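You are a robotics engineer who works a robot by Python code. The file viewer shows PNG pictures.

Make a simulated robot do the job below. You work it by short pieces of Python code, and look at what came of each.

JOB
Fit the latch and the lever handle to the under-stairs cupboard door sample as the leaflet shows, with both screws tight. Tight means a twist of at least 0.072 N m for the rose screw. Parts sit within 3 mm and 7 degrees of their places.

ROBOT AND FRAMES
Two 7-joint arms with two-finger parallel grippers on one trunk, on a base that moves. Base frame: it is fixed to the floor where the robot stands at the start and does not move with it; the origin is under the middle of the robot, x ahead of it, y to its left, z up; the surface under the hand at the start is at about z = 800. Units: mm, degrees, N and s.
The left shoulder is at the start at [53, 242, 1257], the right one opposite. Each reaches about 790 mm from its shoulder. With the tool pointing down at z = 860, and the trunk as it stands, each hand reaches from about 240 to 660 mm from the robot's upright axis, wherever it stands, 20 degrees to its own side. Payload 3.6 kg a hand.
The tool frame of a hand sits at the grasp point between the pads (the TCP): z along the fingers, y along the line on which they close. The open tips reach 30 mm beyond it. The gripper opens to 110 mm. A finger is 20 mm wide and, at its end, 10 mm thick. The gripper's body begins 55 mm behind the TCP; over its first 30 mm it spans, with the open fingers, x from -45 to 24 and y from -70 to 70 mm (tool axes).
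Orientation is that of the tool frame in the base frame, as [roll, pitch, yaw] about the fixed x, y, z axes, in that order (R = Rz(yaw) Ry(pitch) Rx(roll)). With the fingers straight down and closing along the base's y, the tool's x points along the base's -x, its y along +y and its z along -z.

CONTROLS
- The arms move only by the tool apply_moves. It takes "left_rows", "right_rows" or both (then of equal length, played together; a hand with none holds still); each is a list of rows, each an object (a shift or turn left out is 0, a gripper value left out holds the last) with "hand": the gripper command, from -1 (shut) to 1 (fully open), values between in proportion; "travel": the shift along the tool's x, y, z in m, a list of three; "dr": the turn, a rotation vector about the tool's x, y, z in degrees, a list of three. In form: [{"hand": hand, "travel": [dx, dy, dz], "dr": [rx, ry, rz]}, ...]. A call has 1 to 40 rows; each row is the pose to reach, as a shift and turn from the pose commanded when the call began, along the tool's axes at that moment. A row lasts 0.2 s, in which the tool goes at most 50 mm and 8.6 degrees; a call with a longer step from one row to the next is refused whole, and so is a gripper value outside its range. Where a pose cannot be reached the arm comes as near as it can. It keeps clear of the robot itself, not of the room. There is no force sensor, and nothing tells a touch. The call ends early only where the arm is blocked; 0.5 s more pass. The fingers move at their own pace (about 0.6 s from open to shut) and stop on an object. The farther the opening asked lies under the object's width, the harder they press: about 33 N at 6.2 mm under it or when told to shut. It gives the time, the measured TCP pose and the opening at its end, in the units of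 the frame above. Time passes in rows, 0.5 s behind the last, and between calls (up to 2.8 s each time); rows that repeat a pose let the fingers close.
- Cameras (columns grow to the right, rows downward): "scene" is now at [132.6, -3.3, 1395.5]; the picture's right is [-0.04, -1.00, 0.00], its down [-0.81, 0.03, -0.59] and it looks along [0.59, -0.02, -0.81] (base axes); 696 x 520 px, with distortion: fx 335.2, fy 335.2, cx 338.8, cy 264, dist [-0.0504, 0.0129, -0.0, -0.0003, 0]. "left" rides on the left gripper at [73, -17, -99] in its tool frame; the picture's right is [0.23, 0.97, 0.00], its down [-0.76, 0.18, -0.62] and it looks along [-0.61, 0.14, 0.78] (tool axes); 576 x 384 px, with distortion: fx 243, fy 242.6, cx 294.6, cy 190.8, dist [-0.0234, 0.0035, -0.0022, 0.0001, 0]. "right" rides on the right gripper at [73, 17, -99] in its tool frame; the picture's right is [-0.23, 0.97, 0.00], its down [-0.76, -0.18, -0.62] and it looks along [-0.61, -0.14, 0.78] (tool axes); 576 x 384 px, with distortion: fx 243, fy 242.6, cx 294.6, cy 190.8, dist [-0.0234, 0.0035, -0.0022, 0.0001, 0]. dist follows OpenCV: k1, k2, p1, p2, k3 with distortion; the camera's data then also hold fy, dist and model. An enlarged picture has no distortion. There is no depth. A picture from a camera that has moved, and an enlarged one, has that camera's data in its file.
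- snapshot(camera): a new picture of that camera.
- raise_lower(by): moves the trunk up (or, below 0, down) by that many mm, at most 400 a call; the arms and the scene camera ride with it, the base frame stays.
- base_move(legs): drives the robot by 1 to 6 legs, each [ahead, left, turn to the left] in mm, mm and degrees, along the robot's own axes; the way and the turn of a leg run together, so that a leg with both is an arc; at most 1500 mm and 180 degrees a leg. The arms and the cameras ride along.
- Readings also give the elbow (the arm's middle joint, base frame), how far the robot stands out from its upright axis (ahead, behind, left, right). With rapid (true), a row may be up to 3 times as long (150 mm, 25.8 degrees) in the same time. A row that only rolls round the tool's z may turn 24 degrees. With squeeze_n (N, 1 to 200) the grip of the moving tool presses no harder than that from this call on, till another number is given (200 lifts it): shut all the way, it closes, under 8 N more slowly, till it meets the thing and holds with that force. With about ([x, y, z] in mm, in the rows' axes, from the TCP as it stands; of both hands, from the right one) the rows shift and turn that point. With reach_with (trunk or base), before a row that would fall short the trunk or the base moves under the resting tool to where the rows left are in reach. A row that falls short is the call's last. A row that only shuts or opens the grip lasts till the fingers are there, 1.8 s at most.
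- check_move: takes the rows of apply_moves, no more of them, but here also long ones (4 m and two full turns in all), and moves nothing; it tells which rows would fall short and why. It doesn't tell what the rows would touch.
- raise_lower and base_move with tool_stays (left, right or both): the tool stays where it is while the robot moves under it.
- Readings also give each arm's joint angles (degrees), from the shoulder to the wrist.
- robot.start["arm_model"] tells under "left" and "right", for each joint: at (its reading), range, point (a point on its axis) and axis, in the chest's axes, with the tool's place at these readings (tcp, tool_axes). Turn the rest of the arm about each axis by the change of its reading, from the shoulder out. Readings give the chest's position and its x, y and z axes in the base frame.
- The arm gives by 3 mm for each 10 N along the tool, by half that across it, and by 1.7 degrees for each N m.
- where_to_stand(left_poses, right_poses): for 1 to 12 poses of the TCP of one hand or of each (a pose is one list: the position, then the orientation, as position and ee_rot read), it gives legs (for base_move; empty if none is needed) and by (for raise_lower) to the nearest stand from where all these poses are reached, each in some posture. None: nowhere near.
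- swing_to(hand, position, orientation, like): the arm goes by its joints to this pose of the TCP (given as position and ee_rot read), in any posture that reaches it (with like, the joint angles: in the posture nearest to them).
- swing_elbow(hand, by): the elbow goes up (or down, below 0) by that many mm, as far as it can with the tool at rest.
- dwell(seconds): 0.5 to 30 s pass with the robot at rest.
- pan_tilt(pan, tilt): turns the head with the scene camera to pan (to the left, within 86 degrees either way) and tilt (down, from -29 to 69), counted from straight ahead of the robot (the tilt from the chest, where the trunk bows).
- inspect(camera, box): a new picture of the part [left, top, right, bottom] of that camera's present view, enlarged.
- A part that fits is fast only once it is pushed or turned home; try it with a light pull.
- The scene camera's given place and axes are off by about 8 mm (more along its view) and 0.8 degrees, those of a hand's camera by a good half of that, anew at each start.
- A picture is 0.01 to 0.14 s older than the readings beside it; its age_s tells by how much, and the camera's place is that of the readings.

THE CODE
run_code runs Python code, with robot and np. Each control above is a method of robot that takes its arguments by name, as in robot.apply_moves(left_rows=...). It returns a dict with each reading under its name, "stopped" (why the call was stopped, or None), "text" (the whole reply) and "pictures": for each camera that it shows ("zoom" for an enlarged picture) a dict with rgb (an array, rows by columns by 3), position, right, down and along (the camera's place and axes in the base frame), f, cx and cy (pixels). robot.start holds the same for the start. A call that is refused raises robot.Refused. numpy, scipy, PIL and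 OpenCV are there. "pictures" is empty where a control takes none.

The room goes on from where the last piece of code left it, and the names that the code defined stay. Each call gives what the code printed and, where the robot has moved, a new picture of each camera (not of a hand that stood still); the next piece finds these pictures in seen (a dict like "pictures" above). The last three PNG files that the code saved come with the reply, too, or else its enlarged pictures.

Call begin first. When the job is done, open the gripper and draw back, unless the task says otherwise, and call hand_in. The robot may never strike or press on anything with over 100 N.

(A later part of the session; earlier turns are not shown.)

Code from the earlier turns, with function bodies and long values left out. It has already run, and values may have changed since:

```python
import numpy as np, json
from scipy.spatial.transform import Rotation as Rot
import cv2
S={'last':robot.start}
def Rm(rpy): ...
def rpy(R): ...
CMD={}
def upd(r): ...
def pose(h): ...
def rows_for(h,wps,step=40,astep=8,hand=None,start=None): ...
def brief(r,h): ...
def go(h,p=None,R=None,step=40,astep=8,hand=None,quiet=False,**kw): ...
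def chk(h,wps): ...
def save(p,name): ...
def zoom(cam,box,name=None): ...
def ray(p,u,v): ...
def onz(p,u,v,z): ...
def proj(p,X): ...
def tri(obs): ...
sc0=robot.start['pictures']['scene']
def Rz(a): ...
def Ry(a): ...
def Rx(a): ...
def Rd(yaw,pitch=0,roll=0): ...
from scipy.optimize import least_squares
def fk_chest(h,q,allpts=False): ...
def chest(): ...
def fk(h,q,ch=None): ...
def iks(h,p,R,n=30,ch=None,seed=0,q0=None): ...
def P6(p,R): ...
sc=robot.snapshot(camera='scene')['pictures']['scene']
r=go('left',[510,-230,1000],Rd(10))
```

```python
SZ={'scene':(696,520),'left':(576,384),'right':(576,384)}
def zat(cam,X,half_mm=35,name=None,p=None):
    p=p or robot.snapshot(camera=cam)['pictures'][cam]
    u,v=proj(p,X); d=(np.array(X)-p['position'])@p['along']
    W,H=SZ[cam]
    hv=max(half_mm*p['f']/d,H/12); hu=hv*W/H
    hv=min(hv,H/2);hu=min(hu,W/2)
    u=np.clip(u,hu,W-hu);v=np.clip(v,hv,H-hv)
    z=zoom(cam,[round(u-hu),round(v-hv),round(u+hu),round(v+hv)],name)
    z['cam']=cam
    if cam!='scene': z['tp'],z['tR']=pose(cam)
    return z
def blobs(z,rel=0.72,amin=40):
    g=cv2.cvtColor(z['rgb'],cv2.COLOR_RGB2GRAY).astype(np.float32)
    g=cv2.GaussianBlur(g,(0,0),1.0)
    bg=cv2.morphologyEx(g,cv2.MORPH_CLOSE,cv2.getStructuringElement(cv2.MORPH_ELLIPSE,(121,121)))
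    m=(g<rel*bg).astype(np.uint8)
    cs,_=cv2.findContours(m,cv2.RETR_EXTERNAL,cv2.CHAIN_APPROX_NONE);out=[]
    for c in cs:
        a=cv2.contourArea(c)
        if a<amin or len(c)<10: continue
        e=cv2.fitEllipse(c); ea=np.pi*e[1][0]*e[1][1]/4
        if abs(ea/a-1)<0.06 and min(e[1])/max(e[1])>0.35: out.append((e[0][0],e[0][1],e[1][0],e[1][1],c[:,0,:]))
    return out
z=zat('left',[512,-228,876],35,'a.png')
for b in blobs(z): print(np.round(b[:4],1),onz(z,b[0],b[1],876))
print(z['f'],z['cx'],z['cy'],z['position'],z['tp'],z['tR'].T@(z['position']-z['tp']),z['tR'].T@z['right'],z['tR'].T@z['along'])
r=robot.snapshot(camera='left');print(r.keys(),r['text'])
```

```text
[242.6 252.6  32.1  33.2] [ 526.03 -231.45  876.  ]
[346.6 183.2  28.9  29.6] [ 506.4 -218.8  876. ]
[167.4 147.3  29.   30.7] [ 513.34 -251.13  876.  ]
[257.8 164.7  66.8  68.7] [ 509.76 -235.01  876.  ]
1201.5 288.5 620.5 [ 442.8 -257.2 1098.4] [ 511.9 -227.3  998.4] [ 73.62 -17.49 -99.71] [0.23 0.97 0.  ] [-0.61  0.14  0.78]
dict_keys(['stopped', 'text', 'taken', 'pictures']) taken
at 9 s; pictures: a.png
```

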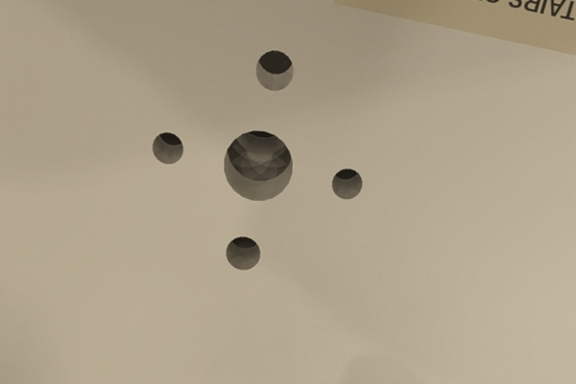

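```python
def dirv(a): return np.array([np.cos(np.radians(a)),np.sin(np.radians(a)),0])
DC=np.array([509.8,-235,876.]);DY=12.3
def holes_model(DC,DY,a=16.5,b=16.5):
    return [DC,DC+dirv(DY)*b,DC-dirv(DY)*b,DC+dirv(DY+90)*a,DC-dirv(DY+90)*a]
def edge_refine(z,e,n=72):
    g=cv2.GaussianBlur(cv2.cvtColor(z['rgb'],cv2.COLOR_RGB2GRAY).astype(np.float32),(0,0),0.8)
    from scipy.ndimage import map_coordinates
    (cx,cy),(A,B),th=e;th=np.radians(th);pts=[]
    for t in np.linspace(0,2*np.pi,n,endpoint=False):
        d=np.array([A/2*np.cos(t)*np.cos(th)-B/2*np.sin(t)*np.sin(th),A/2*np.cos(t)*np.sin(th)+B/2*np.sin(t)*np.cos(th)])
        L=np.linalg.norm(d);s=np.arange(L-4,L+4.01,.1);P=np.array([cx,cy])+np.outer(s,d/L)
        v=map_coordinates(g,[P[:,1],P[:,0]],order=1);mid=(v[:8].mean()+v[-8:].mean())/2
        if v[-8:].mean()-v[:8].mean()<8: continue
        k=np.where(v<mid)[0]
        if len(k): pts.append(P[k[-1]])
    return np.array(pts,np.float32)
def find_holes(z,model,tol=9):
    res={}
    for rel in(0.85,0.8,0.72):
        for b in blobs(z,rel):
            X=onz(z,b[0],b[1],model[0][2])
            pts=edge_refine(z,cv2.fitEllipse(b[4]))
            if len(pts)<50: continue
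            # centre in the plane
            P=np.array([onz(z,u,v,model[0][2])[:2] for u,v in pts])
            A=np.c_[2*P,np.ones(len(P))];s=np.linalg.lstsq(A,(P**2).sum(1),rcond=None)[0]
            c=s[:2];rad=np.sqrt(s[2]+c@c);rms=np.std(np.linalg.norm(P-c,axis=1))
            if rms>0.15 or rad<2 or rad>8: continue
            if any(np.linalg.norm(c-o[0])<2 for o in res.values()):continue
            res[len(res)]=(c,rad,rms)
    big=[o for o in res.values() if o[1]>5]
    if not big: return {}
    off=big[0][0]-model[0][:2];out={}
    for c,rad,rms in res.values():
        d=[np.linalg.norm(c-off-m[:2]) for m in model];i=int(np.argmin(d))
        if d[i]<4: out[i]=(proj(z,np.r_[c,model[0][2]]),rad)
    return out
OBS={'left':[],'right':[]}
def calview(h,p,R):
    r=go(h,p,R,quiet=True); r=upd(robot.dwell(seconds=0.5))
    z=zat(h,DC,32);f=find_holes(z,holes_model(DC,DY))
    OBS[h].append((z,f));print(r[h+'_position'],r[h+'_ee_rot'],{i:np.round(v[1],2) for i,v in f.items()},onz(z,*f[0][0],876) if 0 in f else None)
    return z
views=[([510,-230,1000],Rd(10)),([510,-235,940],Rd(10)),([470,-235,935],Rd(10)),([545,-235,940],Rd(10)),([510,-190,950],Rd(10)),([510,-235,950],Rd(50)),([510,-235,950],Rd(90)),([510,-235,960],Rd(-25)),([490,-235,960],Rd(10,25)),([520,-235,950],Rd(10,-20))]
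for p,R in views: chk('left',[(p,R)])
```

```text
every row is in reach
every row is in reach
every row is in reach
every row is in reach
every row is in reach
every row is in reach
every row is in reach
every row is in reach
every row is in reach
every row is in reach
at 9 s; pictures: scene
```

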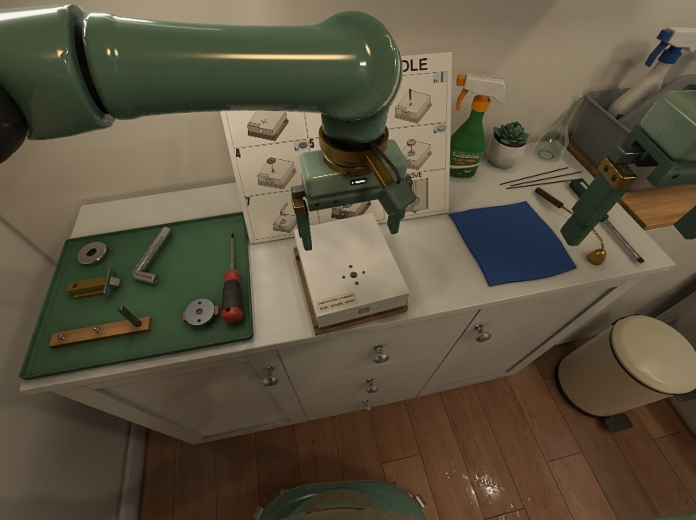

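```python
for p,R in views: z=calview('left',p,R)
go('left',[510,-230,1000],Rd(10))
```

```text
[512.0, -227.4, 998.3] [-179.8, -0.2, -170.0] {1: np.float64(3.22), 3: np.float64(2.74), 4: np.float64(2.74), 0: np.float64(6.21), 2: np.float64(3.22)} [ 509.98 -234.82  876.  ]
[511.3, -236.1, 938.4] [-179.8, -0.2, -170.0] {1: np.float64(3.19), 3: np.float64(2.72), 4: np.float64(2.71), 0: np.float64(6.15), 2: np.float64(3.19)} [ 508.2  -235.85  876.  ]
[471.5, -233.2, 935.3] [-179.8, -0.2, -170.0] {1: np.float64(3.17), 3: np.float64(2.7), 4: np.float64(2.69), 0: np.float64(6.13), 2: np.float64(3.18)} [ 507.45 -235.87  876.  ]
[545.0, -233.0, 940.4] [-179.8, -0.2, -170.0] {1: np.float64(3.18), 3: np.float64(2.71), 4: np.float64(2.7), 0: np.float64(6.13)} [ 510.26 -236.64  876.  ]
[512.1, -187.6, 949.4] [-179.9, -0.2, -169.9] {1: np.float64(3.16), 3: np.float64(2.69), 4: np.float64(2.69), 0: np.float64(6.1), 2: np.float64(3.15)} [ 508.81 -234.09  876.  ]
[510.3, -235.9, 948.2] [179.8, -0.1, -130.1] {3: np.float64(2.71), 1: np.float64(3.18), 0: np.float64(6.14), 2: np.float64(3.19), 4: np.float64(2.71)} [ 511.07 -238.22  876.  ]
[510.4, -234.7, 950.7] [-180.0, 0.1, -89.8] {3: np.float64(2.72), 2: np.float64(3.21), 1: np.float64(3.19), 0: np.float64(6.18), 4: np.float64(2.73)} [ 513.69 -240.59  876.  ]
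[511.7, -234.8, 957.5] [180.0, 0.0, 155.1] {1: np.float64(3.21), 4: np.float64(2.72), 0: np.float64(6.18), 3: np.float64(2.73), 2: np.float64(3.18)} [ 510.08 -233.24  876.  ]
[492.6, -233.9, 958.4] [-179.8, 25.1, -170.1] {1: np.float64(3.14), 3: np.float64(2.68), 0: np.float64(6.1), 4: np.float64(2.67), 2: np.float64(3.16)} [ 507.07 -236.88  876.  ]
[520.2, -234.0, 949.7] [179.8, -20.2, -170.0] {1: np.float64(3.21), 3: np.float64(2.73), 4: np.float64(2.71), 0: np.float64(6.21), 2: np.float64(2.84)} [ 510.68 -236.68  876.  ]
left t 28.4 pos [511.9, -228.0, 1000.5] rot [-179.7, 0.0, -169.7] open 109.9 q [114.0, 3.0, -108.6, 86.1, 133.2, -87.7, 113.9] stopped None
at 28 s; pictures: scene, 100_zoom.png, 104_zoom.png, 108_zoom.png
```

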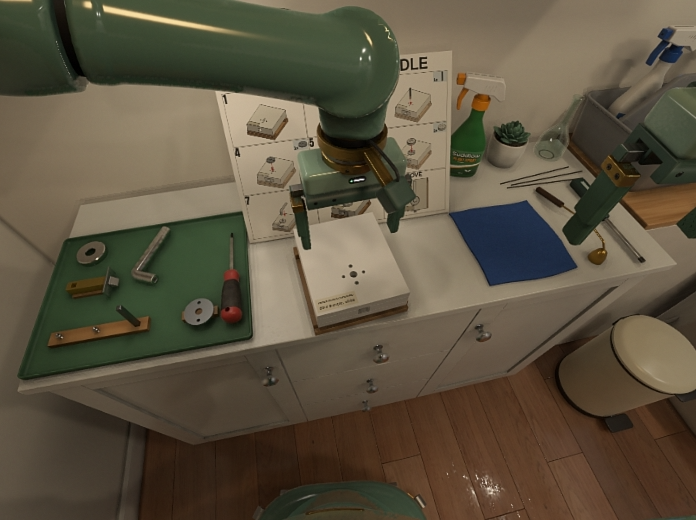

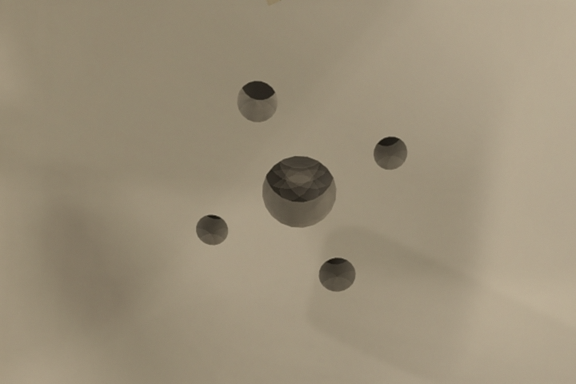

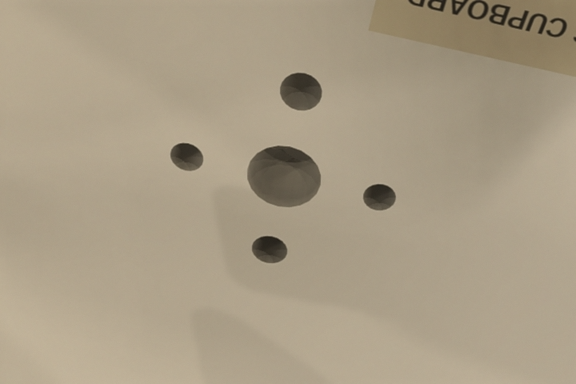

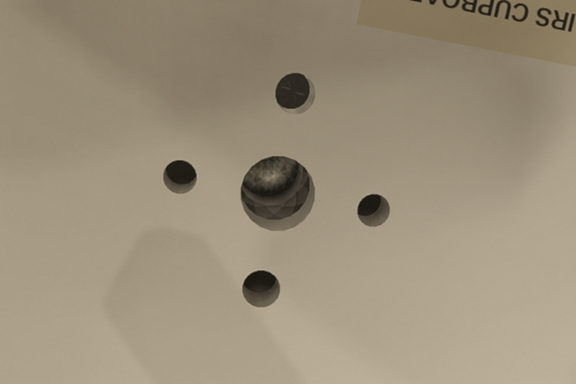

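```python
def camR(z): 
    M=np.array([z['right'],z['down'],z['along']],float).T
    U,_,Vt=np.linalg.svd(M);return U@Vt
COR={'left':np.zeros(6),'right':np.zeros(6),'scene':np.zeros(6)}
def corr(z,c=None):
    if c is None:c=COR[z['cam']]
    R=camR(z);o=dict(z);o['position']=np.array(z['position'])+R@c[:3]
    R2=R@Rot.from_rotvec(np.radians(c[3:])).as_matrix();o['right'],o['down'],o['along']=R2.T;return o
for z,f in OBS['left']:
    print(z['tR'].T@(z['position']-z['tp']),np.round(rpy(z['tR'].T@camR(z)),2))
def calib(h,skip=()):
    obs=[o for i,o in enumerate(OBS[h]) if i not in skip]
    def res(x):
        m=holes_model(x[6:9],x[9],x[10],x[11]);out=[]
        for z,f in obs:
            zc=corr(z,x[:6])
            for i,(uv,rad) in f.items():
                if i==2 and rad<3:continue
                d=(m[i]-zc['position'])@zc['along'];out+=list((proj(zc,m[i])-uv)*d/z['f'])
        return np.r_[out,x[:3]*0.1,x[3:6]*1.0]
    s=least_squares(res,np.r_[np.zeros(6),DC,DY,16.5,16.5]);x=s.x
    print(x,np.sqrt(np.mean(s.fun[:-6]**2)))
    for z,f in obs:
        zc=corr(z,x[:6]);P={i:onz(zc,*uv,x[8]) for i,(uv,rad) in f.items()}
        d=P[3]-P[4]
        print(P[0]-x[6:9],np.round(np.linalg.norm(d),2),np.round(np.degrees(np.arctan2(d[1],d[0]))-90,2))
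    return x
x=calib('left')
```

```text
[ 73.65 -17.58 -99.68] [-38.55  -0.01  76.84]
[ 73.98 -15.39 -99.49] [-38.54   0.02  76.82]
[ 73.73 -16.85 -98.79] [-38.59   0.02  76.98]
[ 73.86 -17.03 -98.18] [-38.6   -0.03  76.88]
[ 73.23 -17.05 -98.02] [-38.55  -0.05  76.97]
[ 71.79 -15.52 -98.83] [-38.53  -0.23  76.89]
[ 74.09 -17.54 -98.63] [-38.42   0.01  76.89]
[  73.73  -16.69 -100.2 ] [-38.47   0.04  76.86]
[ 73.53 -17.27 -99.76] [-38.55  -0.02  76.93]
[ 73.74 -18.38 -97.71] [-38.65  -0.14  76.78]
[   0.61    5.06   -0.47    0.63   -0.53   -0.18  513.95 -235.46  871.66
   12.04   17.04   17.  ] 0.39321404910814695
[-0.11  0.24  0.  ] 34.12 12.19
[-0.72  0.46  0.  ] 34.12 12.21
[0.16 0.26 0.  ] 34.06 12.01
[-0.02 -0.3   0.  ] 34.08 12.16
[-0.3   0.13  0.  ] 33.91 12.1
[0.44 0.78 0.  ] 33.92 12.25
[-0.  -0.4  0. ] 34.13 12.18
[0.2  0.01 0.  ] 34.12 12.12
[ 0.21 -0.45  0.  ] 34.21 12.08
[ 0.26 -0.91  0.  ] 34.07 12.11
at 28 s; pictures: none, as the robot has not moved
```

```python
COR['left']=x[:6];DC=x[6:9].copy();DY=x[9]
for i in range(4):
    r=upd(robot.dwell(seconds=0.5));z=zat('left',DC,32);f=find_holes(z,holes_model(DC,DY))
    print(r['left_position'],r['left_ee_rot'],z['position'],z['tR'].T@(z['position']-z['tp']),onz(corr(z),*f[0][0],DC[2]),np.round(f[0][0],2))
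for i in range(4):
    r=go('left',CMD['left'][0]+[0,0,-3.0*(i%2)],quiet=True);p=r['pictures']['left'];tp,tR=pose('left')
    z=zat('left',DC,32);f=find_holes(z,holes_model(DC,DY))
    print(CMD['left'][0],r['left_position'],r['left_ee_rot'],p['position'],tR.T@(p['position']-tp),z['position'],onz(corr(z),*f[0][0],DC[2]))
```

```text
[512.0, -228.3, 1000.2] [-179.7, -0.3, -169.9] [ 443.5 -257.4 1098.3] [ 73.05 -17.15 -97.63] [ 514.21 -236.3   871.66] [294.12 181.67]
[511.9, -228.3, 1000.1] [-179.8, -0.3, -169.9] [ 443.4 -257.4 1098.3] [ 73.05 -16.98 -97.76] [ 514.13 -236.23  871.66] [294.43 179.6 ]
[511.9, -228.3, 1000.1] [-179.7, -0.3, -169.9] [ 443.4 -257.4 1098.4] [ 73.06 -17.15 -97.83] [ 514.21 -236.22  871.66] [294.37 179.86]
[511.9, -228.3, 1000.2] [-179.7, -0.3, -169.9] [ 443.4 -257.4 1098.4] [ 73.05 -17.15 -97.73] [ 514.16 -236.23  871.66] [294.47 179.52]
Traceback (most recent call last):
  File "code18", line 6, in <module>
    r=go('left',CMD['left'][0]+[0,0,-3.0*(i%2)],quiet=True);p=r['pictures']['left'];tp,tR=pose('left')
                                                              ~~~~~~~~~~~~~^^^^^^^^
KeyError: 'left'
at 31 s; pictures: scene, 116_zoom.png, 119_zoom.png, 122_zoom.png
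```

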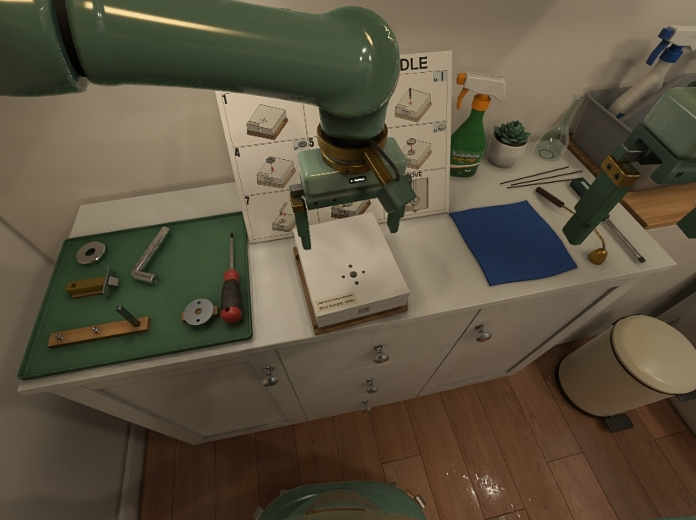

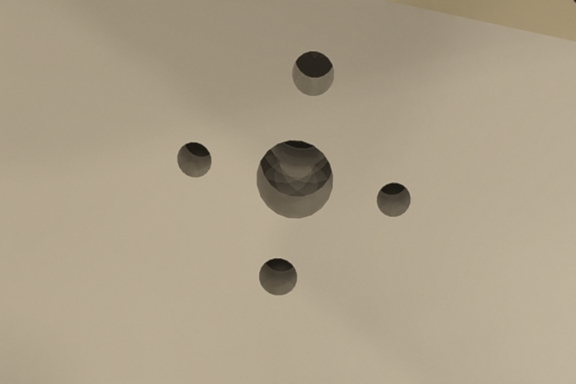

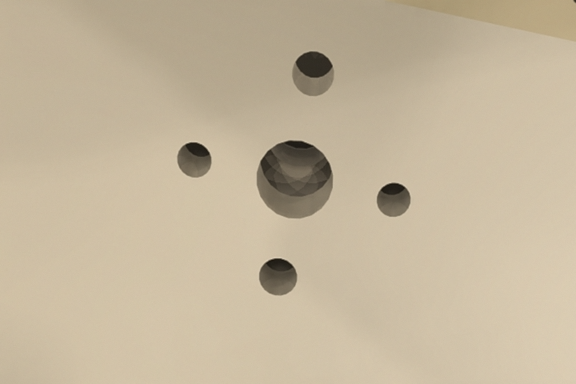

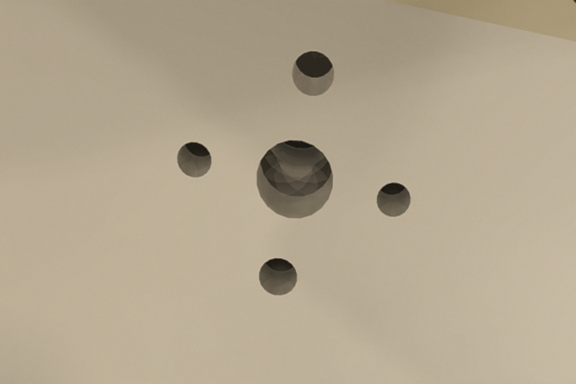

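```python
go('left',[500,130,1020],Rd(10))
for q in iks('right',np.array([510,-235,980]),Rd(10)): print(np.round(q))
viewsR=[([510,-235,1000],Rd(10)),([510,-235,940],Rd(10)),([470,-235,935],Rd(10)),([540,-235,940],Rd(10)),([510,-280,950],Rd(10)),([510,-235,950],Rd(50)),([510,-235,950],Rd(90)),([510,-235,950],Rd(130)),([510,-235,960],Rd(-25)),([490,-235,960],Rd(10,25)),([520,-235,950],Rd(10,-20))]
for p,R in viewsR: chk('right',[(p,R)])
```

```text
left t 33.3 pos [499.0, 130.4, 1018.2] rot [-179.8, -0.1, -169.8] open 109.9 q [121.9, 62.8, -114.8, 111.8, 129.2, -99.6, 86.8] stopped None
[ 115.   16. -113.   99.  128.  -83.   91.]
[ 110.   18. -107.   99. -107.   90. -139.]
[  92.   20.  -85.   99.  123. -114.  106.]
every row is in reach
every row is in reach
every row is in reach
every row is in reach
every row is in reach
every row is in reach
right hand would fall short: row 2, 3 (row 2: joint 7 at its end (1 is at the shoulder); short by 78.0 mm and 22.0 degrees; another posture of the arm reaches the last pose; with reach_with the robot looks for a place from which the rows are in reach)
right hand would fall short: row 1, 2, 3, 4 (row 1: joint 7 at its end (1 is at the shoulder); short by 12.0 mm and 5.0 degrees; another posture of the arm reaches the last pose; with reach_with the robot looks for a place from which the rows are in reach)
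every row is in reach
every row is in reach
every row is in reach
at 33 s; pictures: scene, left
```

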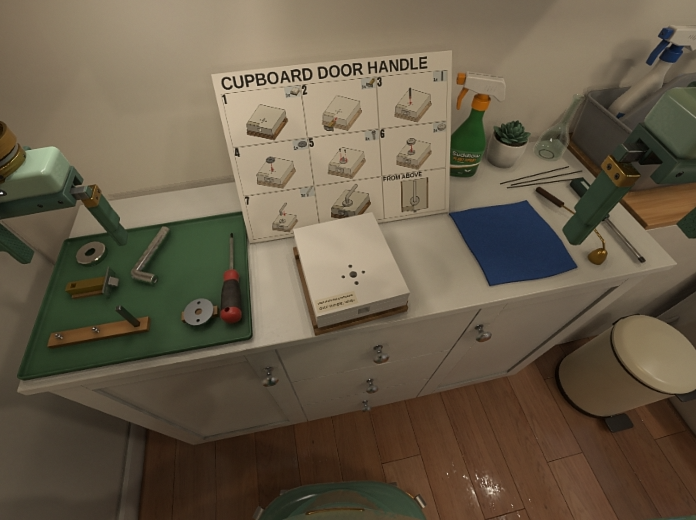

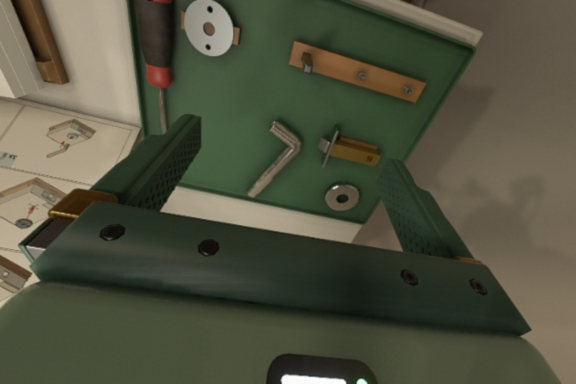

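```python
viewsR=[([510,-235,1000],Rd(10)),([510,-235,940],Rd(10)),([470,-235,935],Rd(10)),([540,-235,940],Rd(10)),([510,-280,950],Rd(10)),([510,-235,950],Rd(35)),([510,-235,960],Rd(-25)),([510,-235,950],Rd(-70)),([490,-235,960],Rd(10,25)),([520,-235,950],Rd(10,-20))]
CMD['right']=pose('right')
for p,R in viewsR: z=calview('right',p,R)
xr=calib('right')
go('right',[480,-400,1050],Rd(0))
```

```text
[511.5, -234.6, 1001.0] [179.7, 0.1, -170.1] {1: np.float64(3.41), 4: np.float64(2.89), 0: np.float64(6.56), 3: np.float64(2.9), 2: np.float64(3.4)} [ 507.62 -233.56  876.  ]
[508.6, -233.2, 942.5] [179.7, 0.1, -170.2] {1: np.float64(3.43), 4: np.float64(2.92), 0: np.float64(6.61), 3: np.float64(2.93), 2: np.float64(3.43)} [ 507.3  -234.19  876.  ]
[470.0, -233.6, 941.1] [179.7, 0.1, -170.2] {1: np.float64(3.42), 4: np.float64(2.9), 0: np.float64(6.6), 3: np.float64(2.91), 2: np.float64(3.43)} [ 507.11 -234.15  876.  ]
[540.2, -235.2, 942.3] [179.8, 0.2, -170.2] {1: np.float64(3.43), 4: np.float64(2.92), 0: np.float64(6.6), 3: np.float64(2.93), 2: np.float64(3.42)} [ 506.92 -234.59  876.  ]
[509.1, -281.4, 953.1] [180.0, -0.1, -170.0] {1: np.float64(3.43), 4: np.float64(2.93), 0: np.float64(6.61), 3: np.float64(2.93), 2: np.float64(3.44)} [ 508.13 -234.18  876.  ]
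[510.2, -235.3, 952.0] [179.7, -0.1, -144.9] {1: np.float64(3.42), 3: np.float64(2.92), 4: np.float64(2.92), 0: np.float64(6.6), 2: np.float64(3.43)} [ 507.36 -237.78  876.  ]
[508.9, -235.6, 961.9] [-180.0, -0.2, 154.8] {4: np.float64(2.92), 1: np.float64(3.44), 0: np.float64(6.61), 2: np.float64(3.42), 3: np.float64(2.93)} [ 509.71 -230.81  876.  ]
[510.0, -234.0, 951.5] [-179.9, -0.1, 110.2] {4: np.float64(2.93), 2: np.float64(3.41), 1: np.float64(3.41), 0: np.float64(6.6), 3: np.float64(2.93)} [ 515.27 -227.71  876.  ]
[488.1, -234.5, 962.4] [179.9, 25.2, -170.1] {1: np.float64(3.32), 4: np.float64(2.82), 0: np.float64(6.42), 3: np.float64(2.83), 2: np.float64(3.34)} [ 501.07 -234.75  876.  ]
[520.5, -235.6, 952.6] [180.0, -20.1, -170.0] {1: np.float64(3.44), 4: np.float64(2.92), 0: np.float64(6.63), 3: np.float64(2.92), 2: np.float64(3.4)} [ 510.58 -235.18  876.  ]
[   0.92    2.42   11.02    0.31   -0.41   -0.69  515.1  -235.9   868.27
   12.5    17.12   17.08] 0.36420796268358346
[0.08 0.27 0.  ] 34.26 12.51
[0.15 0.39 0.  ] 34.32 12.43
[-0.14  0.68  0.  ] 34.25 12.56
[-0.26 -0.17  0.  ] 34.32 12.47
[0.4  0.17 0.  ] 34.17 12.34
[-0.04  0.15  0.  ] 34.26 12.55
[ 0.02 -0.63  0.  ] 34.32 12.5
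[0.11 0.3  0.  ] 34.18 12.59
[-0.32 -0.03  0.  ] 34.14 12.42
[-0.07 -1.02  0.  ] 34.15 12.47
right t 54.6 pos [480.3, -402.0, 1052.4] rot [179.7, 0.1, -179.8] open 109.9 q [114.9, 50.6, -98.3, 117.4, -113.3, 107.9, -148.6] stopped None
at 55 s; pictures: scene, right, 169_zoom.png, 173_zoom.png, 177_zoom.png
```

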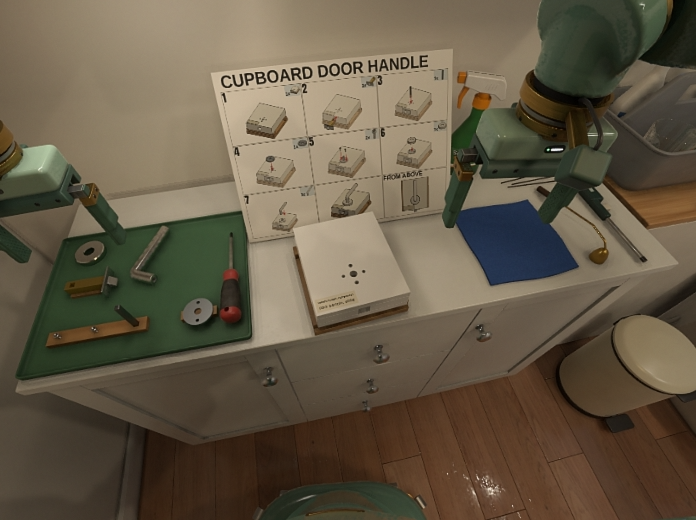

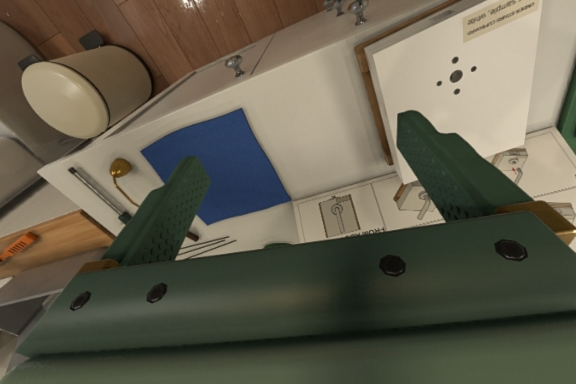

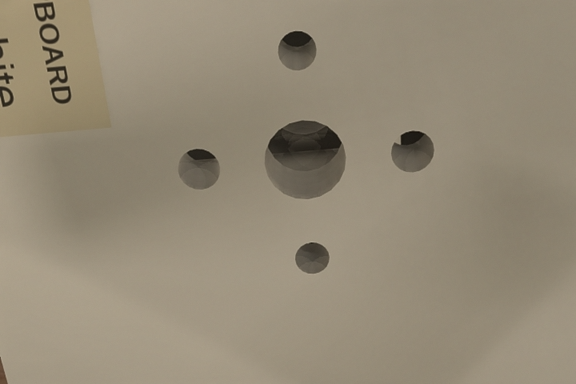

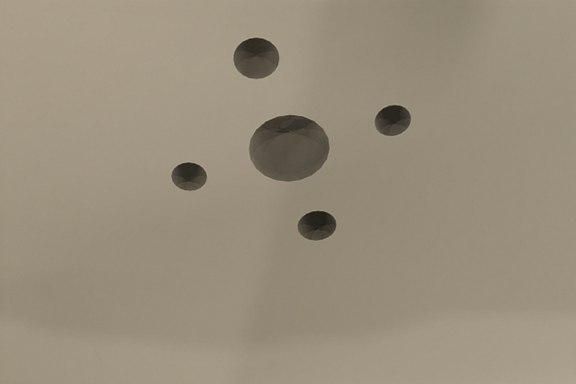

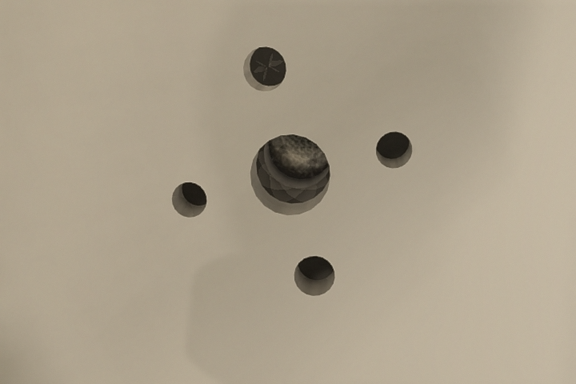

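```python
COR['right']=xr[:6]
def grip(h,v,n=1,**kw):
    r=upd(robot.apply_moves(**{h+'_rows':[{'hand':v}]*n},**kw));print(h,'opening',r[h+'_opening'],r['stopped']);return r
FT={}
for h in('left','right'):
    for v in(1,0,-0.6,-1):
        r=grip(h,v);r=upd(robot.dwell(seconds=0.5))
        z=zoom(h,[160,70,430,250]);z['cam']=h;z['tp'],z['tR']=pose(h);z['open']=r[h+'_opening'];FT[h,v]=z
def mosaic(ims,name,cols=2):
    ims=[i['rgb'] if isinstance(i,dict) else i for i in ims]
    H=max(i.shape[0] for i in ims);W=max(i.shape[1] for i in ims)
    rows=int(np.ceil(len(ims)/cols));M=np.zeros((rows*H,cols*W,3),np.uint8)
    for k,i in enumerate(ims): M[k//cols*H:k//cols*H+i.shape[0],k%cols*W:k%cols*W+i.shape[1]]=i
    save(M,name)
def gam(z,g=0.6): return (255*(z['rgb']/255.)**g).astype(np.uint8)
mosaic([gam(FT['left',v]) for v in(1,0,-0.6,-1)],'a.png')
mosaic([gam(FT['right',v]) for v in(1,0,-0.6,-1)],'b.png')
```

```text
left opening 109.9 None
left opening 54.4 None
left opening 21.6 None
left opening 0.0 None
right opening 109.9 None
right opening 55.0 None
right opening 21.6 None
right opening 0.1 None
at 63 s; pictures: scene, right, left, a.png, b.png
```

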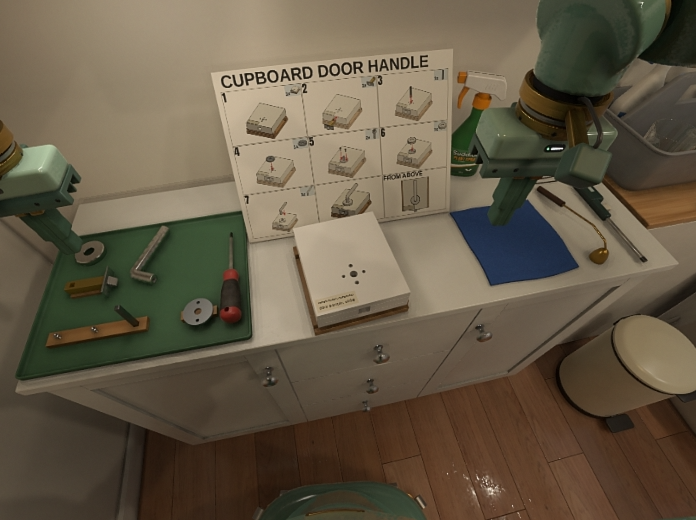

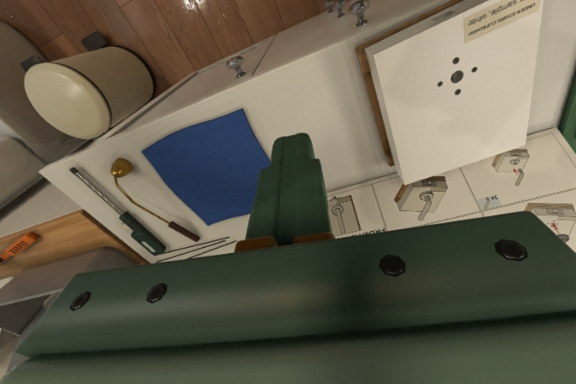

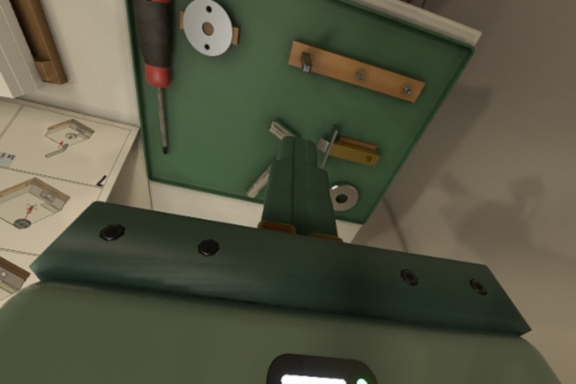

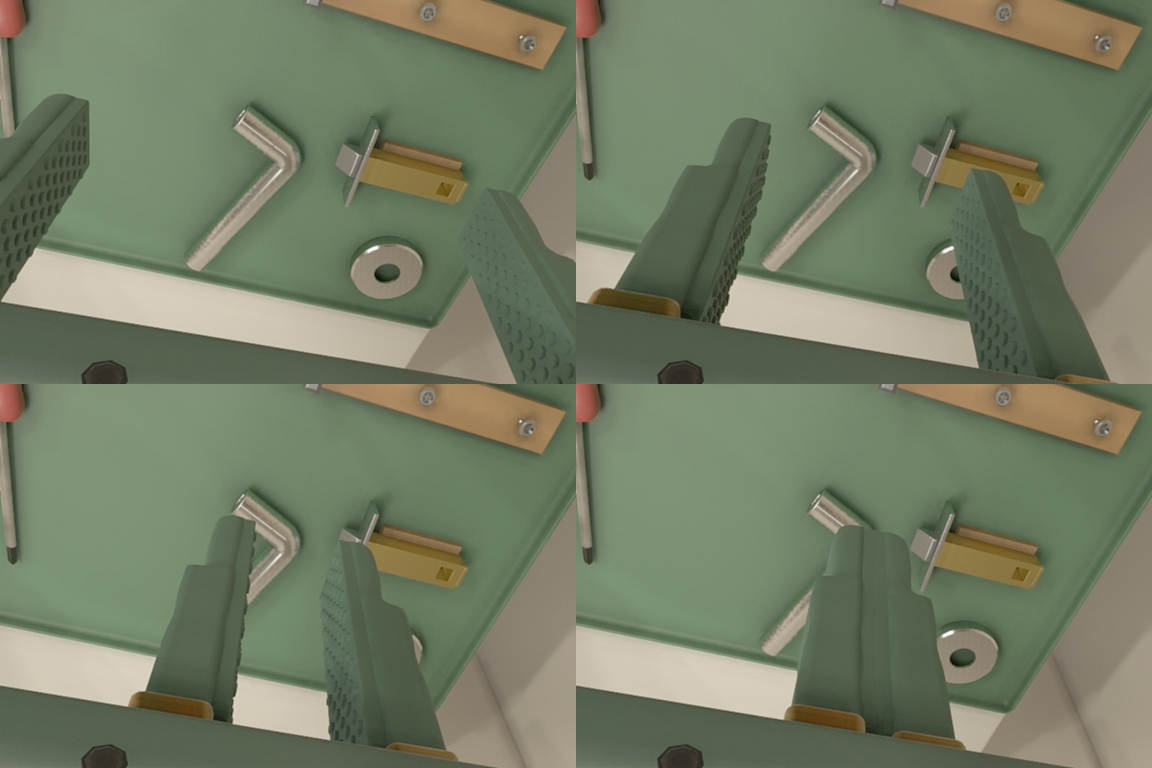

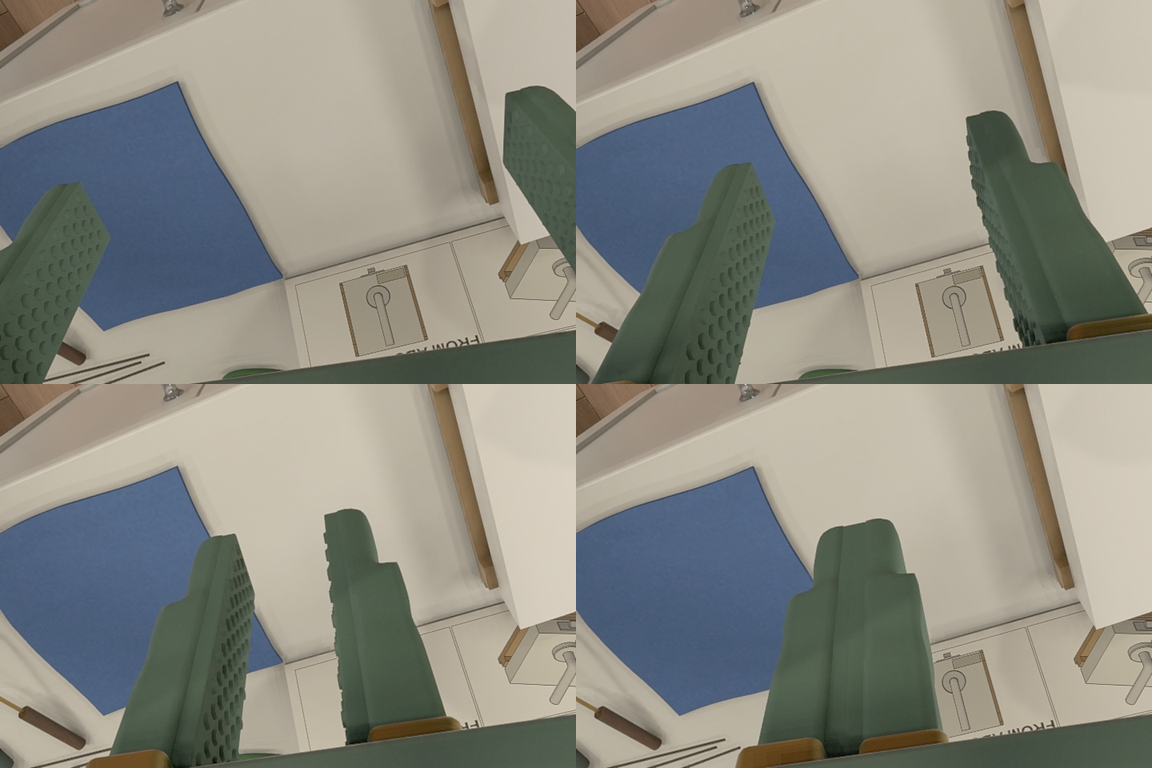

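```python
MNT={}
for h in('left','right'):
    zs=[o[0] for o in OBS[h]]+[FT[h,1]]
    t=np.mean([z['tR'].T@(z['position']-z['tp']) for z in zs],0)
    R=Rot.from_matrix([z['tR'].T@camR(z) for z in zs]).mean().as_matrix()
    MNT[h]=(t,R);print(h,t,R.T)
def intool(z):
    t,R=MNT[z['cam']];o=dict(z);o['position']=t;o['right'],o['down'],o['along']=R.T;return corr(o)
PC={'left':[((89,100),-1,1),((89,164),-1,-1),((486,189),1,1),((457,241),1,-1)],'right':[((79,183),-1,1),((110,237),-1,-1),((505,93),1,1),((504,163),1,-1)]}
for h in PC:
    zt=intool(FT[h,1])
    for uv,sy,sx in PC[h]:
        o,d=ray(zt,*uv);print(h,o+d*(sy*55-o[1])/d[1],proj(zt,[sx*10,sy*55,30]),uv)
```

```text
left [ 73.49 -16.86 -98.85] [[ 0.23  0.97  0.  ]
 [-0.76  0.18 -0.62]
 [-0.61  0.14  0.78]]
right [ 72.91  17.58 -98.52] [[-0.23  0.97  0.  ]
 [-0.76 -0.18 -0.62]
 [-0.61 -0.14  0.78]]
left [ 10.9  -55.    25.12] [94.84 96.34] (89, 100)
left [ -7.48 -55.    24.63] [ 94.95 162.88] (89, 164)
left [10.13 55.   24.86] [480.57 180.4 ] (486, 189)
left [-9.02 55.   25.38] [452.01 234.8 ] (457, 241)
right [  9.13 -55.    28.39] [ 79.48 177.24] (79, 183)
right [ -9.75 -55.    29.14] [111.2  235.95] (110, 237)
right [10.1  55.   27.61] [501.77  89.73] (505, 93)
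right [-8.02 55.   26.53] [499.53 163.37] (504, 163)
at 63 s; pictures: none, as the robot has not moved
```

```python
def jres(x):
    out=[];m=holes_model(x[12:15],x[15],x[16],x[16])
    for k,h in enumerate(('left','right')):
        c=x[6*k:6*k+6]
        for z,f in OBS[h]:
            zc=corr(z,c);E=[]
            for i,(uv,rad) in f.items():
                if i==2 and rad<3:continue
                d=(m[i]-zc['position'])@zc['along'];E.append((proj(zc,m[i])-uv)*d/z['f'])
            E=np.array(E);out+=list(E.mean(0)/0.5)+list((E-E.mean(0)).ravel()/0.06)
        t,R=MNT[h];o=dict(FT[h,1]);o['position']=t;o['right'],o['down'],o['along']=R.T;zt=corr(o,c)
        for uv,sy,sx in PC[h]: out+=list((proj(zt,[sx*x[17],sy*55,x[18]])-uv)/2.0)
        out+=list(c[:3]/6)+list(c[3:]/0.6)
    return np.array(out)
s=least_squares(jres,np.r_[COR['left'],COR['right'],DC,DY,17,9.4,28]);x=s.x
print(x,np.sqrt(np.mean(s.fun**2)));print(np.sqrt(np.diag(np.linalg.inv(s.jac.T@s.jac))))
COR['left']=x[:6].copy();COR['right']=x[6:12].copy();DC=x[12:15].copy();DY=x[15]
for h in PC:
    zt=intool(FT[h,1])
    for uv,sy,sx in PC[h]:
        o,d=ray(zt,*uv);print(h,o+d*(sy*55-o[1])/d[1])
    for z,f in OBS[h]: print(onz(corr(z),*f[0][0],DC[2])-DC)
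```

```text
[   0.73    3.19    1.49    0.28   -0.59   -0.46    0.19    1.6    10.63
   -0.09   -0.2    -0.43  514.82 -235.52  870.03   12.37   16.98    9.46
   28.16] 0.6353466041689595
[0.44 0.52 0.56 0.11 0.13 0.12 0.42 0.51 0.55 0.11 0.13 0.12 0.18 0.16
 0.49 0.14 0.05 0.21 0.66]
left [ 10.28 -55.    27.09]
left [ -8.18 -55.    26.67]
left [ 9.7  55.   27.45]
left [-9.41 55.   27.74]
[0.12 0.18 0.  ]
[-1.    0.43  0.  ]
[-0.1   0.41  0.  ]
[-0.21 -0.46  0.  ]
[-0.33  0.25  0.  ]
[0.15 1.22 0.  ]
[-0.66  0.34  0.  ]
[-0.1  -0.44  0.  ]
[ 1.19 -0.34  0.  ]
[-0.57 -0.99  0.  ]
right [  9.36 -55.    28.28]
right [ -9.48 -55.    28.84]
right [10.   55.   27.51]
right [-8.21 55.   26.36]
[0.58 0.37 0.  ]
[0.03 0.19 0.  ]
[-0.44  0.41  0.  ]
[-0.14 -0.35  0.  ]
[ 0.56 -0.32  0.  ]
[-0.1  -0.13  0.  ]
[ 0.31 -0.71  0.  ]
[0.53 0.2  0.  ]
[-0.98 -0.18  0.  ]
[ 0.45 -1.15  0.  ]
at 63 s; pictures: none, as the robot has not moved
```

```python
grip('left',1);grip('right',1)
def Z(cam,X,half=35,name=None):
    p=robot.snapshot(camera=cam)['pictures'][cam];p['cam']=cam
    z=zat(cam,X,half,None,corr(p));z=corr(z)
    if name: save(z,name)
    return z
def rectify(z,C,ex,ey,half=(40,30),s=8,grid=10,name=None,g=0.8):
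    # image of the plane through C; ex to the right, ey up
    W,H=int(2*half[0]*s),int(2*half[1]*s)
    a,b=np.meshgrid((np.arange(W)-W/2)/s,-(np.arange(H)-H/2)/s)
    X=np.array(C)+a[...,None]*np.array(ex)+b[...,None]*np.array(ey)-z['position']
    d=X@z['along'];u=z['f']*(X@z['right'])/d+z['cx'];v=z.get('fy',z['f'])*(X@z['down'])/d+z['cy']
    im=cv2.remap(gam(z,g),u.astype(np.float32),v.astype(np.float32),cv2.INTER_CUBIC)
    if grid:
        ov=im.copy()
        for k in range(-int(half[0]//grid),int(half[0]//grid)+1):
            xx=int(W/2+k*grid*s);cv2.line(ov,(xx,0),(xx,H),(255,255,0) if k==0 else (0,255,255),1);cv2.putText(im,str(k*grid),(xx+2,12),0,0.4,(255,255,0),1)
        for k in range(-int(half[1]//grid),int(half[1]//grid)+1):
            yy=int(H/2-k*grid*s);cv2.line(ov,(0,yy),(W,yy),(255,255,0) if k==0 else (0,255,255),1);cv2.putText(im,str(k*grid),(2,yy-2),0,0.4,(255,255,0),1)
        im=cv2.addWeighted(im,0.7,ov,0.3,0)
    if name: save(im,name)
    return im
def top(z,C,yaw=0,**k): return rectify(z,C,dirv(yaw-90),dirv(yaw),**k)
go('left',[540,235,950],Rd(8));upd(robot.dwell(seconds=.5))
A1=Z('left',[545,232,835],45,'a.png')
go('left',[540,235,930],Rd(97));upd(robot.dwell(seconds=.5))
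A2=Z('left',[545,232,835],45,'b.png')
```

```text
left opening 110.0 None
right opening 109.8 None
left t 66.7 pos [538.4, 234.4, 948.6] rot [179.9, 0.0, -171.8] open 110.0 q [109.6, 66.7, -112.7, 93.3, 121.1, -92.4, 60.9] stopped None
left t 70.7 pos [539.9, 235.5, 929.8] rot [179.7, 0.0, -82.8] open 110.0 q [116.8, 64.0, -125.7, 92.1, 121.9, -83.7, 145.6] stopped None
at 71 s; pictures: scene, right, left, a.png, b.png
```

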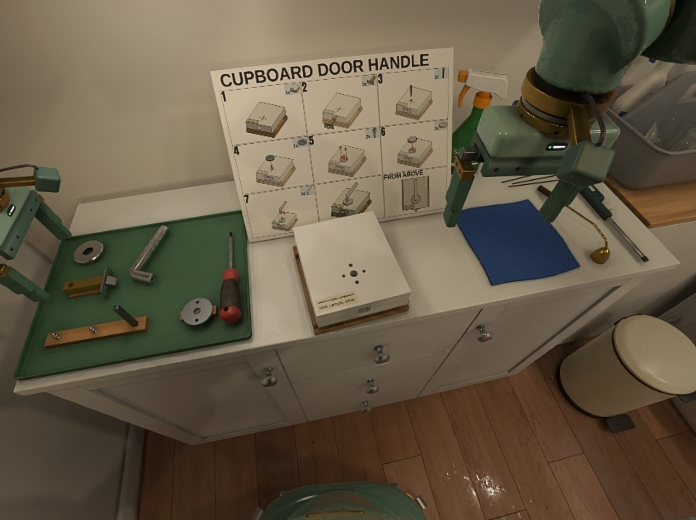

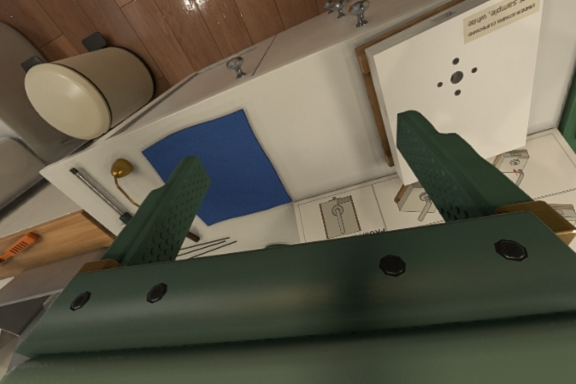

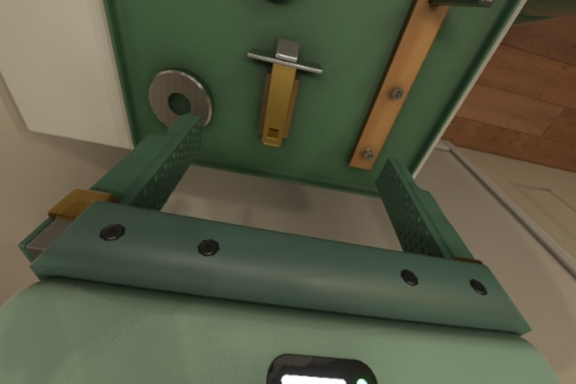

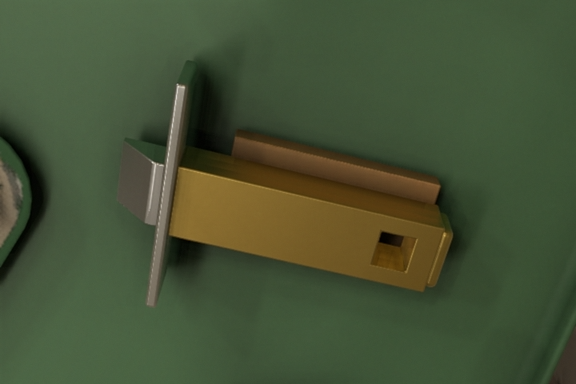

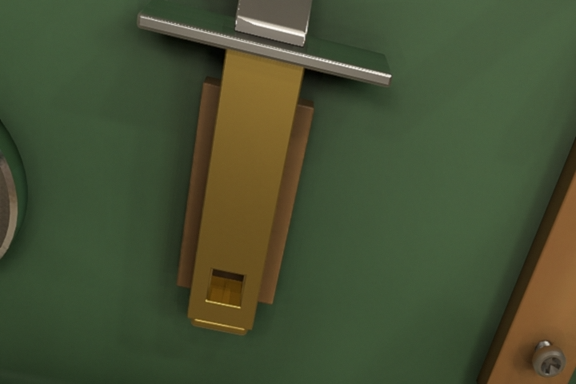

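```python
F={'h_pn':((381,231),(246,275)),'h_tn':((417,238),(241,308)),'h_tf':((407,272),(206,301)),'h_pf':((371,264),(213,268)),'t_n':((444,228),(253,329)),'t_f':((424,291),(188,318)),'p_n':((181,85),(389,79)),'p_f':((151,305),(139,20)),'r_p':((235,138),(313,106)),'r_t':((440,186),(273,303))}
for k,(a,b) in F.items(): print(k,tri([(A1,*a),(A2,*b)]))
print(S['last']['left_elbow'],S['last']['stands out'])
print('wall',onz(sc0,207,450,0),onz(sc0,207,380,0))
top(A1,[543,235,836],97,half=(40,50),s=7,name='a.png');top(A2,[543,235,836],97,half=(40,50),s=7,name='b.png');
```

```text
h_pn (array([547.65, 258.09, 827.86]), [0.01, 0.01])
h_tn (array([545.97, 267.29, 828.15]), [0.1, 0.1])
h_tf (array([555.35, 268.95, 827.61]), [0.05, 0.05])
h_pf (array([556.35, 259.12, 828.37]), [0.09, 0.09])
t_n (array([541.05, 272.25, 828.19]), [0.08, 0.08])
t_f (array([558.5 , 275.36, 827.78]), [0.1, 0.1])
p_n (array([532.28, 201.68, 829.69]), [0.02, 0.02])
p_f (array([587.46, 209.75, 829.83]), [0.03, 0.03])
r_p (array([544.59, 217.18, 811.34]), [0.17, 0.17])
r_t (array([536.45, 270.71, 812.1 ]), [0.15, 0.15])
[278.0, 323.4, 1212.0] [561.0, 310.0, 583.0, 529.0]
wall [317.35 480.1    0.  ] [580.29 526.59   0.  ]
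at 71 s; pictures: a.png, b.png
```

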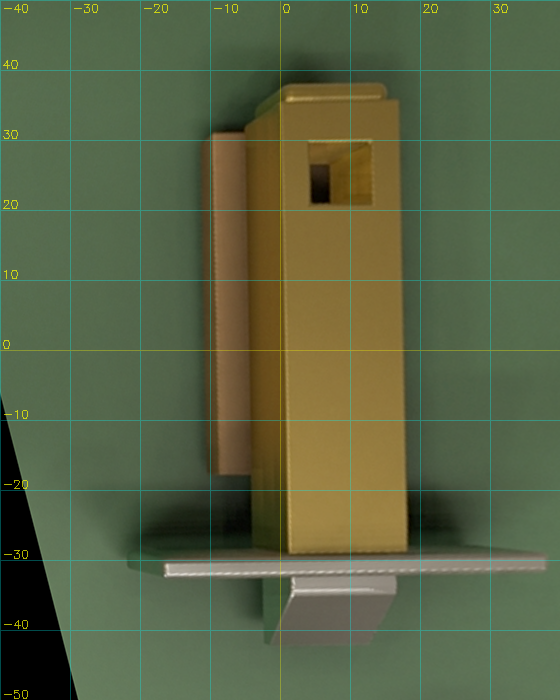

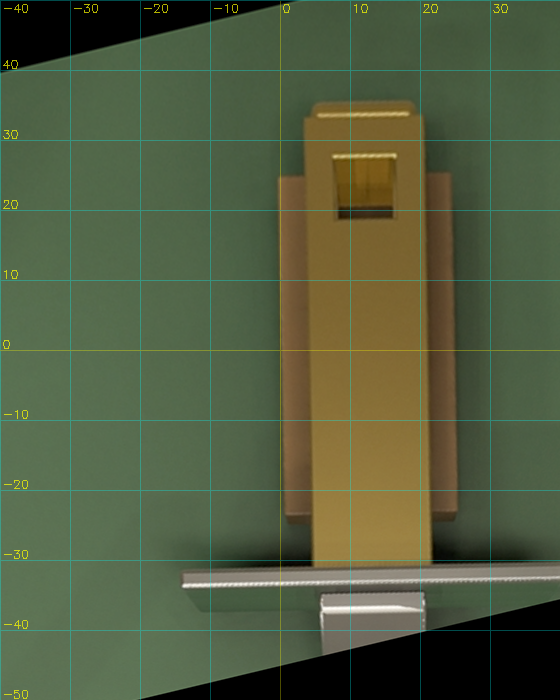

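```python
def op(mm): return float(np.clip(mm/55-1,-1,1))
def camtool(h,p=None):
    # tool pose from camera pose (independent noise), averaged with the reading
    p=p or robot.snapshot(camera=h)['pictures'][h]
    t,Rc=MNT[h];R=camR(p)@Rc.T;return np.array(p['position'])-R@t,R
def est(h):
    p1,R1=pose(h);p2,R2=camtool(h);return (p1+p2)/2,Rot.from_matrix([R1,R2]).mean().as_matrix()
def T(z,X):
    # world point in the tool frame by this picture
    t,Rc=MNT[z['cam']];c=COR[z['cam']]
    tc=t+Rc@c[:3];Rcc=Rc@Rot.from_rotvec(np.radians(c[3:])).as_matrix()
    return tc+Rcc@(camR(z).T@(np.array(X)-z['position']))
def TP(z):
    t,Rc=MNT[z['cam']];c=COR[z['cam']]
    tc=t+Rc@c[:3];Rcc=Rc@Rot.from_rotvec(np.radians(c[3:])).as_matrix()
    R=camR(z)@Rcc.T;return z['position']-R@tc,R
LA=98.4;LH=np.array([551.3,263.4,828.]);LP=np.array([559.9,205.7,828])+dirv(LA)*1.5
G=LP+dirv(LA)*14.5;G[2]=843.5;print(G)
go('left',G+[0,0,40],Rd(LA),hand=op(40));upd(robot.dwell(seconds=.5))
B1=Z('left',[555,235,828],45,'a.png');print(TP(B1)[0],rpy(TP(B1)[1]))
top(B1,LP,LA,half=(40,70),s=6,name='b.png');
```

```text
[557.56 221.53 843.5 ]
left t 72.1 pos [554.9, 223.0, 884.1] rot [-179.9, -0.1, -81.6] open 39.7 q [109.1, 58.9, -125.0, 87.3, 118.6, -75.8, 144.8] stopped None
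[554.85 223.67 883.17] [-179.91   -0.12  -81.42]
at 73 s; pictures: scene, left, a.png, b.png
```

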